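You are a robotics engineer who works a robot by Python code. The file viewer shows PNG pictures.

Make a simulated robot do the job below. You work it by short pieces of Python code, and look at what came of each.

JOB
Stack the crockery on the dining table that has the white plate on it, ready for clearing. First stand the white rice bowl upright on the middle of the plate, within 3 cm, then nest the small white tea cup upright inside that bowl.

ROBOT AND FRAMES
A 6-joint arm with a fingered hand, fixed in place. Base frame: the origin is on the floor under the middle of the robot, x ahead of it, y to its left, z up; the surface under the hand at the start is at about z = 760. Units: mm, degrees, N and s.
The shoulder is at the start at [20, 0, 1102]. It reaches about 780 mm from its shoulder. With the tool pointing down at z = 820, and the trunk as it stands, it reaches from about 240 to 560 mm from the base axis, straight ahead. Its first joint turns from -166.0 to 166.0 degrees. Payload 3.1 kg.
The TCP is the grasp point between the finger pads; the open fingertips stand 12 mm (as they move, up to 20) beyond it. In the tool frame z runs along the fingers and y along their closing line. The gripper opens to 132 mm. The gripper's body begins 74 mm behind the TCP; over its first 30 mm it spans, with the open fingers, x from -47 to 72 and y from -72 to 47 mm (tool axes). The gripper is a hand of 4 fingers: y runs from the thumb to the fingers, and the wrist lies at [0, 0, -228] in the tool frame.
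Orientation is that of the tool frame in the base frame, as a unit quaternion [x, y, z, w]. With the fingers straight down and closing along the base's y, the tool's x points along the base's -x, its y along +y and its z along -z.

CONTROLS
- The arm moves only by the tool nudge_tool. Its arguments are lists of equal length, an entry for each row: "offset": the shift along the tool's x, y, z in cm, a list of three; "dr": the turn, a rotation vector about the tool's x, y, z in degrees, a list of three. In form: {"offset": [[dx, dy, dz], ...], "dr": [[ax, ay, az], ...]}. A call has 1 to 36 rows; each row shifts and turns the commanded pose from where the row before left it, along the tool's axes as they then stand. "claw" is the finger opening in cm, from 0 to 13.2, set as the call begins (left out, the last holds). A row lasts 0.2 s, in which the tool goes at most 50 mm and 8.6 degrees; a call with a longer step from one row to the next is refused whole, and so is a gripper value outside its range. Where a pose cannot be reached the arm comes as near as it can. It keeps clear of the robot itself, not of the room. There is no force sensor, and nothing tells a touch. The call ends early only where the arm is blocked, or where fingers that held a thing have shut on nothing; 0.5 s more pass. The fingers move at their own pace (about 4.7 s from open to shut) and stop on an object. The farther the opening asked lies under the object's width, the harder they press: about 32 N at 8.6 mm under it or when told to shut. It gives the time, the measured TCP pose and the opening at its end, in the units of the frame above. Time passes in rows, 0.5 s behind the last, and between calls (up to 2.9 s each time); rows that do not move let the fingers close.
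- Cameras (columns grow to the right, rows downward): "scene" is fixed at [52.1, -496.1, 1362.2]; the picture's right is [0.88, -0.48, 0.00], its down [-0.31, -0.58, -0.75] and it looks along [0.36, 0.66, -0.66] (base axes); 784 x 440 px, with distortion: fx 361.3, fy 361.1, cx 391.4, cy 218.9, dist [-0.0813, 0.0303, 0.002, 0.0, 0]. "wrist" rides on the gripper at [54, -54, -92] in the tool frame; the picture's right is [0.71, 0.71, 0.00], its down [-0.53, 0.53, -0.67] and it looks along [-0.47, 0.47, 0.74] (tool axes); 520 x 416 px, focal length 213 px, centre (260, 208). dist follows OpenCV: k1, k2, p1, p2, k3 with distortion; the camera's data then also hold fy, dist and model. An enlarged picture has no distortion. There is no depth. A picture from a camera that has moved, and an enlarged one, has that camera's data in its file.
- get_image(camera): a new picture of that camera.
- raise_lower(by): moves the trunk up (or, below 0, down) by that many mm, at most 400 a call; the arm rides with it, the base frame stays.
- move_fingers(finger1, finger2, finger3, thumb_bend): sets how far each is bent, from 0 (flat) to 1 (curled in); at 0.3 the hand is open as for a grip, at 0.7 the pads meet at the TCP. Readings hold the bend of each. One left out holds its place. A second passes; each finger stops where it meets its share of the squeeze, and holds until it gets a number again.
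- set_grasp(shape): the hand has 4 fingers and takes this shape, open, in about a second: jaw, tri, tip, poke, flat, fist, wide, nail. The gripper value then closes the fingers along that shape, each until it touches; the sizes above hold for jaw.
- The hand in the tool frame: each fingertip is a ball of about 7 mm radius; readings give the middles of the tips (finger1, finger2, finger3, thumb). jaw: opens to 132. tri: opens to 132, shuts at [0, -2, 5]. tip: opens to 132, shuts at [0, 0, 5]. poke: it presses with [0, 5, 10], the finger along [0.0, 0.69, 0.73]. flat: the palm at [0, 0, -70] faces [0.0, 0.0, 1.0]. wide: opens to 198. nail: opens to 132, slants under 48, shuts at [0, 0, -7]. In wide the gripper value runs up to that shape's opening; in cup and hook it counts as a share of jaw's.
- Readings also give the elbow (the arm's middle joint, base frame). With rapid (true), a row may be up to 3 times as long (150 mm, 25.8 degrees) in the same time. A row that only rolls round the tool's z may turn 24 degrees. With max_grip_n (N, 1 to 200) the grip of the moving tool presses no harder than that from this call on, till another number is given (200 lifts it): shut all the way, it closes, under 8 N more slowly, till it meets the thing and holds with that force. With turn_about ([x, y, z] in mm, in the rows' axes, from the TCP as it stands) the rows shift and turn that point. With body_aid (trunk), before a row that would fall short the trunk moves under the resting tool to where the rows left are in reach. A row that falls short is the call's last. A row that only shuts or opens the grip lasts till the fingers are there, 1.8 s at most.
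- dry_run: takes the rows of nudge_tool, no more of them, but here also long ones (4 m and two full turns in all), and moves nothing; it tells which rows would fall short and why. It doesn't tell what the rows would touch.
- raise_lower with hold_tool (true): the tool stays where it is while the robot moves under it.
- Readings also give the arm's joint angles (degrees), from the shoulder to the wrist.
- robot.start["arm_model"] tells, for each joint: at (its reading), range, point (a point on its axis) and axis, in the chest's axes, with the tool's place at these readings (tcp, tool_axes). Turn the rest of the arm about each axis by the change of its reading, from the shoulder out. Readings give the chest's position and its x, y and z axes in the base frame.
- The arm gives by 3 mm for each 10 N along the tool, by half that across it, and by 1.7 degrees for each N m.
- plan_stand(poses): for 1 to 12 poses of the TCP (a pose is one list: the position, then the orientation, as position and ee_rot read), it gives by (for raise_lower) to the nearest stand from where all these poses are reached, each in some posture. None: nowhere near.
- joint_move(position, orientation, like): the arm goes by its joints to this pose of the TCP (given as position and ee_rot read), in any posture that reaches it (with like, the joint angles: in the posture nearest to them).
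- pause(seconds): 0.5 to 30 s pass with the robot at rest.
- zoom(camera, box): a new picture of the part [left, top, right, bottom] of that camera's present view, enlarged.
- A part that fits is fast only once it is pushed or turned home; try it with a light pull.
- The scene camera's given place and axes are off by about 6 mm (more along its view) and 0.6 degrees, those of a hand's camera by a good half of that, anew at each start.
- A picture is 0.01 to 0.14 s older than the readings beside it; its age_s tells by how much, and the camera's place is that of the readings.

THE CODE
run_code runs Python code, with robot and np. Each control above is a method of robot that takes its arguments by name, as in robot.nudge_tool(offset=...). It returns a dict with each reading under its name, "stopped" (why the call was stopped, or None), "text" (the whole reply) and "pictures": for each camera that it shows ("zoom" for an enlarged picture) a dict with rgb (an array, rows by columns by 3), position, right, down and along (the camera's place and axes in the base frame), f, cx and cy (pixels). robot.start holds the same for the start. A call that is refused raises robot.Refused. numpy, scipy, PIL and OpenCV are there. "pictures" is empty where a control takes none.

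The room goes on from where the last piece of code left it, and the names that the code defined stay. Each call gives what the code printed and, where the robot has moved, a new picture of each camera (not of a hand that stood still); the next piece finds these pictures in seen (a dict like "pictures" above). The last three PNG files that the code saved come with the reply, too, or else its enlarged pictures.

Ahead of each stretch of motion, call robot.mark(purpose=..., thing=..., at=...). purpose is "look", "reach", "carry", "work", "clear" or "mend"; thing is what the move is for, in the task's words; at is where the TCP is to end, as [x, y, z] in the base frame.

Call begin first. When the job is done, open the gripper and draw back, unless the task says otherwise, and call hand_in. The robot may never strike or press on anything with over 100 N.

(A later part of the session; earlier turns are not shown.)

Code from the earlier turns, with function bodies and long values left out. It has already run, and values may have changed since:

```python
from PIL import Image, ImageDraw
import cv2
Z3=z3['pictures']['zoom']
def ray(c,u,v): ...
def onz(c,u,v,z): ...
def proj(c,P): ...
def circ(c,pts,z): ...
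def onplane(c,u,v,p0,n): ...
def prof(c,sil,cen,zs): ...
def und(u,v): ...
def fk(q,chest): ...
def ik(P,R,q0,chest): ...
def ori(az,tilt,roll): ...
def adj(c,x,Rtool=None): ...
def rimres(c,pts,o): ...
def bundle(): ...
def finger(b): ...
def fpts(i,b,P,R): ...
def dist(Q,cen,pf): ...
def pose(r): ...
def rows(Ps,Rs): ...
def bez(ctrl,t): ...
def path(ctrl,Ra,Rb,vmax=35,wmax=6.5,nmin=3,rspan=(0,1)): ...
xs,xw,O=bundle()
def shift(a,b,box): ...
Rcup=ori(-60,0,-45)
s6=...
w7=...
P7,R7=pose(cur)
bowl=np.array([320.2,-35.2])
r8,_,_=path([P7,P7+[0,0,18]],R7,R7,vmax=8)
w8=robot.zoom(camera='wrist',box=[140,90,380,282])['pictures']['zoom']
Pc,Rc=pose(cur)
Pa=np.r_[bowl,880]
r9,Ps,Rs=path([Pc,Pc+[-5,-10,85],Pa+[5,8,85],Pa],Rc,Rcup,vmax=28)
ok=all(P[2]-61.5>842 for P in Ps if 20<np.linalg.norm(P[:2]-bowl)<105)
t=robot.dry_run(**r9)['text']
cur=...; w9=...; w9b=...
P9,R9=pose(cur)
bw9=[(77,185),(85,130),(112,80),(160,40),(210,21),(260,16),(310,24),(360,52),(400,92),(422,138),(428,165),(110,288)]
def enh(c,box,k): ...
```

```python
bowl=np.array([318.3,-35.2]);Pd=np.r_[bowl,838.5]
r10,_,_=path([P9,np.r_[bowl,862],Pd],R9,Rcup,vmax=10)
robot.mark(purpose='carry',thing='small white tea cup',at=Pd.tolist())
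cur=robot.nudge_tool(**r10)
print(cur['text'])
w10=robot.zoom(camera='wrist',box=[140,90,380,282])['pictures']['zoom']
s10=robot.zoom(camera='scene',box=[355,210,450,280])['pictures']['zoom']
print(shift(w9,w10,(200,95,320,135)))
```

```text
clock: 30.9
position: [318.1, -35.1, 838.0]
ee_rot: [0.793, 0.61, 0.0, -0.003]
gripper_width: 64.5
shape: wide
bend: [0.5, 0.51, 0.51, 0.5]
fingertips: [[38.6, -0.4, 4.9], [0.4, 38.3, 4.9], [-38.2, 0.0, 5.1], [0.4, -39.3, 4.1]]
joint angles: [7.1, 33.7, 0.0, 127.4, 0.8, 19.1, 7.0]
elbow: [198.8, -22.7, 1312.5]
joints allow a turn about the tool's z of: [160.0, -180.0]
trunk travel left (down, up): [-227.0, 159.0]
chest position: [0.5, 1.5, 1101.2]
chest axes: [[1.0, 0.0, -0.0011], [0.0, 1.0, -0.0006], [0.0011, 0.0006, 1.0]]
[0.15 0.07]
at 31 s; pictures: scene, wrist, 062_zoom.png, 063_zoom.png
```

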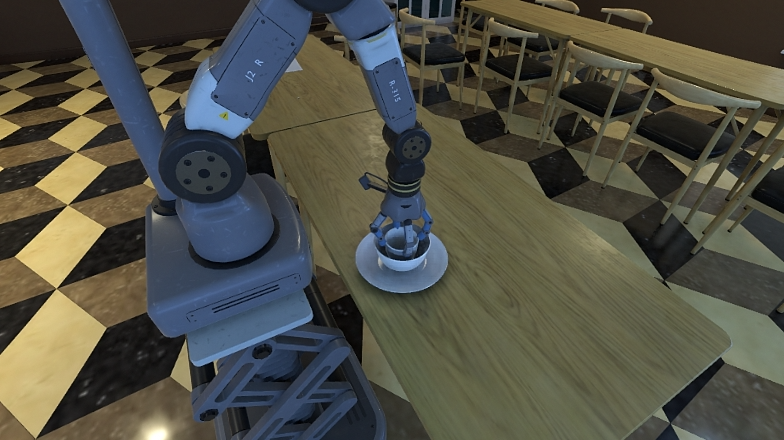

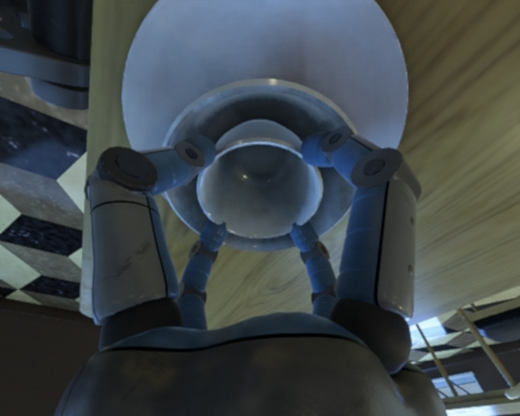

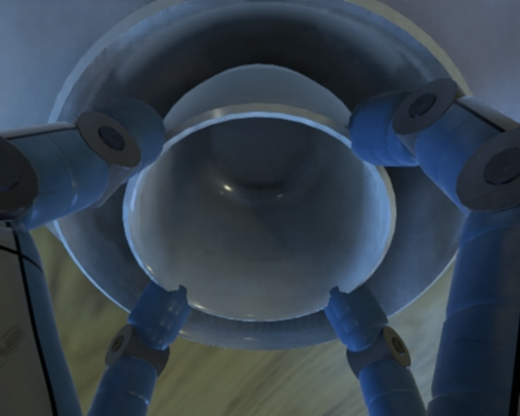

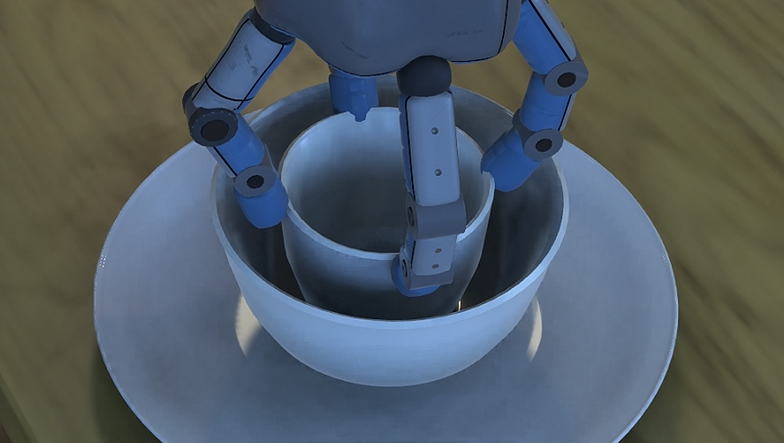

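```python
Pc,Rc=pose(cur)
robot.mark(purpose='carry',thing='small white tea cup',at=(Pc-[0,0,3]).tolist())
cur=robot.nudge_tool(**rows([Pc,Pc-[0,0,1.8],Pc-[0,0,3]],[Rc]*3))
print(cur['text'])
w11=robot.zoom(camera='wrist',box=[140,90,380,282])['pictures']['zoom']
s11=robot.zoom(camera='scene',box=[355,210,450,280])['pictures']['zoom']
print('cup in hand',shift(w10,w11,(200,95,320,135)),'cup',shift(s10,s11,(295,215,385,275)),'hand',shift(s10,s11,(280,10,460,85)),'bowl',shift(s10,s11,(260,320,480,395)))
```

```text
clock: 31.8
position: [317.3, -35.8, 836.9]
ee_rot: [0.792, 0.611, 0.0, -0.003]
gripper_width: 64.6
shape: wide
bend: [0.5, 0.51, 0.51, 0.5]
fingertips: [[38.6, -0.4, 4.9], [0.4, 38.3, 4.9], [-38.2, 0.0, 5.1], [0.4, -39.3, 4.1]]
joint angles: [7.2, 33.9, 0.0, 127.4, 0.9, 18.9, 6.8]
elbow: [200.1, -26.6, 1310.8]
joints allow a turn about the tool's z of: [160.0, -180.0]
trunk travel left (down, up): [-227.0, 159.0]
chest position: [0.1, 1.6, 1101.3]
chest axes: [[1.0, 0.0, -0.0007], [0.0, 1.0, -0.0007], [0.0007, 0.0007, 1.0]]
cup in hand [-0.03  0.77] cup [-0.49  0.63] hand [-0.45  2.43] bowl [0.08 0.47]
at 32 s; pictures: scene, wrist, 066_zoom.png, 067_zoom.png
```

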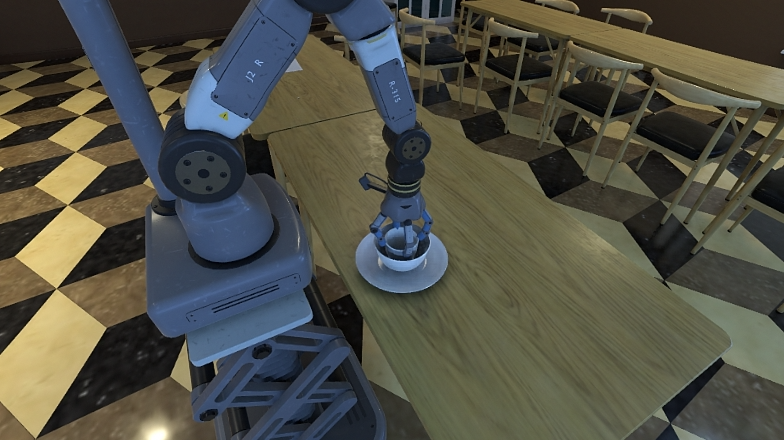

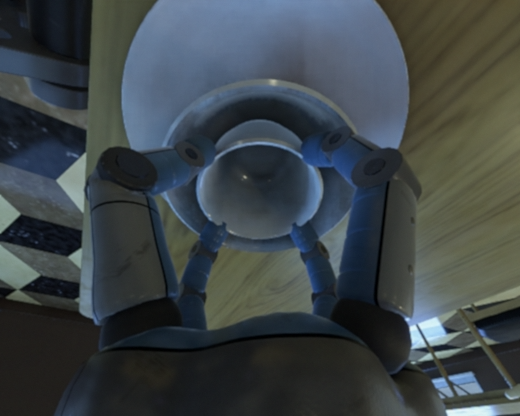

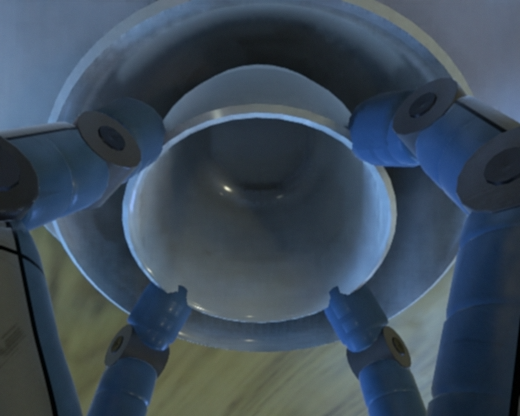

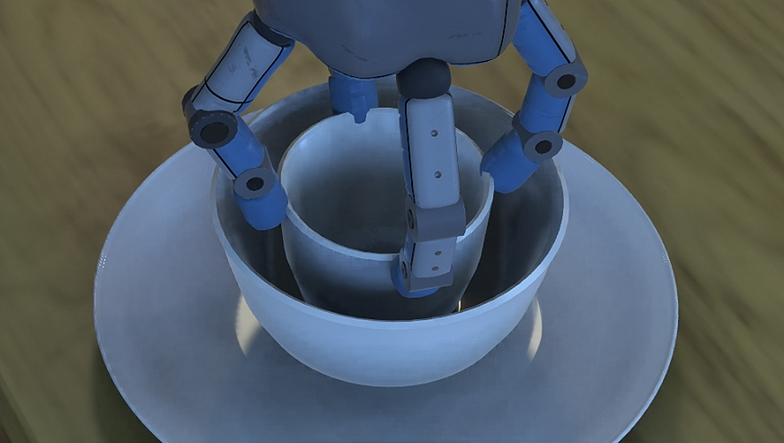

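```python
Pc,Rc=pose(cur);Pe=Pc+[10,15,150]
robot.mark(purpose='clear',thing='small white tea cup',at=Pe.round(1).tolist())
cur=robot.nudge_tool(offset=[[0,0,0]],dr=[[0,0,0]],claw=7.9)
print(cur['text'])
if cur['gripper_width']>75:
    r11,_,_=path([Pc,Pc+[0,0,25],Pc+[0,0,90],Pe],Rc,Rc,vmax=30)
    cur=robot.nudge_tool(**r11)
    print(cur['text'])
w12=robot.zoom(camera='wrist',box=[150,0,370,176])['pictures']['zoom']
s12=robot.zoom(camera='scene',box=[335,195,475,300])['pictures']['zoom']
```

```text
clock: 32.7
position: [318.1, -34.3, 835.1]
ee_rot: [0.793, 0.609, -0.001, -0.003]
gripper_width: 77.6
shape: wide
bend: [0.46, 0.46, 0.46, 0.46]
fingertips: [[46.1, 0.0, 5.1], [-0.4, 46.2, 4.2], [-46.7, 0.2, 4.8], [0.0, -46.8, 4.8]]
joint angles: [6.9, 34.3, 0.0, 127.4, 0.9, 18.5, 7.1]
elbow: [200.3, -21.7, 1311.7]
joints allow a turn about the tool's z of: [160.0, -180.0]
trunk travel left (down, up): [-227.0, 159.0]
chest position: [0.5, 1.5, 1101.2]
chest axes: [[1.0, 0.0, -0.0011], [0.0, 1.0, -0.0006], [0.0011, 0.0006, 1.0]]
clock: 35.3
position: [327.0, -19.7, 983.4]
ee_rot: [0.793, 0.609, -0.001, -0.003]
gripper_width: 79.5
shape: wide
bend: [0.46, 0.46, 0.46, 0.46]
fingertips: [[46.1, 0.0, 5.1], [-0.4, 46.2, 4.2], [-46.7, 0.2, 4.8], [0.0, -46.7, 6.3]]
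joint angles: [4.0, 10.4, 0.0, 121.0, 0.4, 48.8, 10.6]
elbow: [102.4, -2.7, 1367.5]
joints allow a turn about the tool's z of: [160.0, -180.0]
trunk travel left (down, up): [-227.0, 159.0]
chest position: [0.2, 1.6, 1101.2]
chest axes: [[1.0, 0.0, -0.0009], [0.0, 1.0, -0.0007], [0.0009, 0.0007, 1.0]]
at 35 s; pictures: scene, wrist, 071_zoom.png, 072_zoom.png
```

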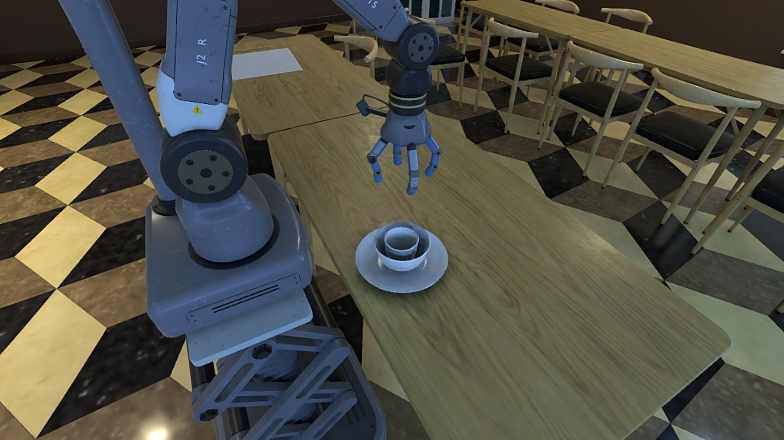

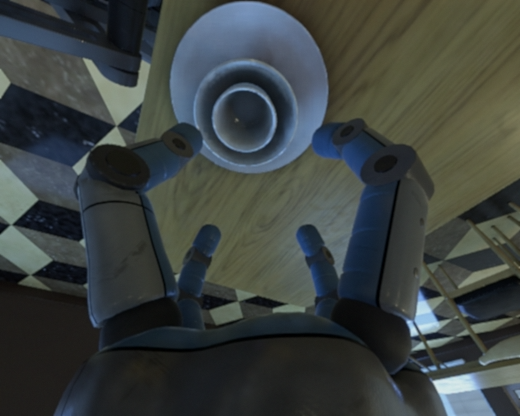

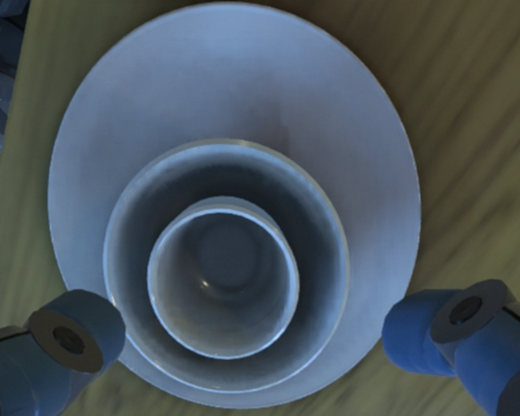

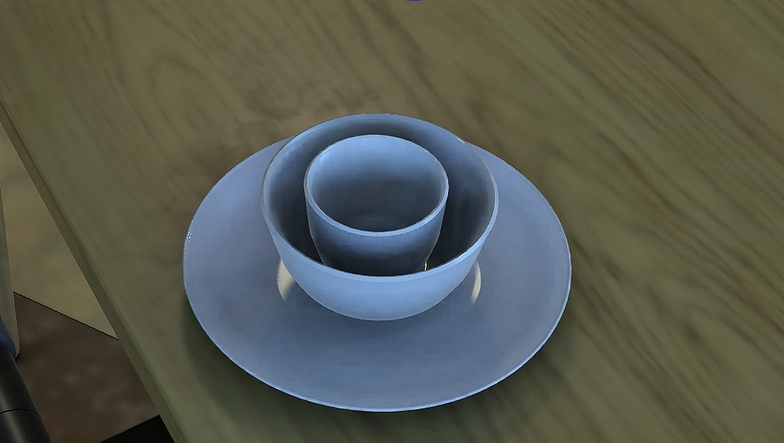

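```python
P12,R12=pose(cur);Wf=adj(w12,xw,R12)
print('plate',circ(Wf,[(48,200),(70,105),(135,30),(235,2),(330,35),(400,120),(421,210),(340,375),(235,409),(140,375)],782))
print('bowl',circ(Wf,[(103,265),(130,183),(225,139),(315,180),(350,270),(315,355),(230,394),(140,355)],828.5))
print('cup',circ(Wf,[(147,280),(170,227),(222,205),(277,230),(299,282),(277,338),(225,360),(168,335)],835))
g=robot.zoom(camera='scene',box=[370,100,450,165])
```

```text
plate (array([320.3, -32.6]), np.float64(98.7), np.float64(0.44))
bowl (array([318.7, -35.6]), np.float64(58.4), np.float64(0.56))
cup (array([317.4, -35.9]), np.float64(35.5), np.float64(0.4))
at 35 s; pictures: 074_zoom.png
```

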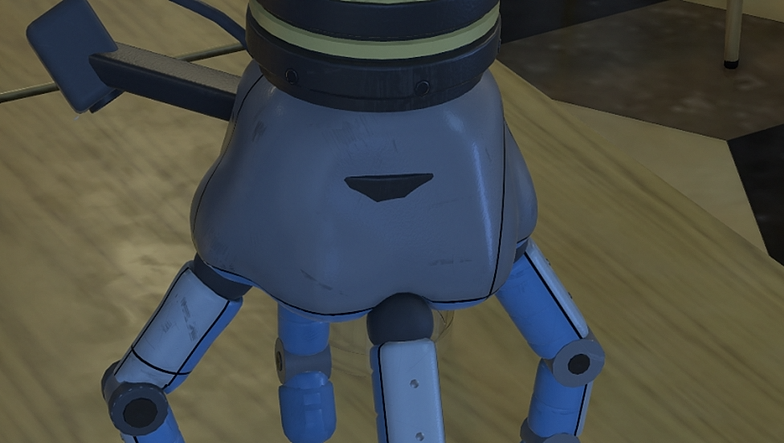

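Request:
hand_in()

```text
Handed in.
```

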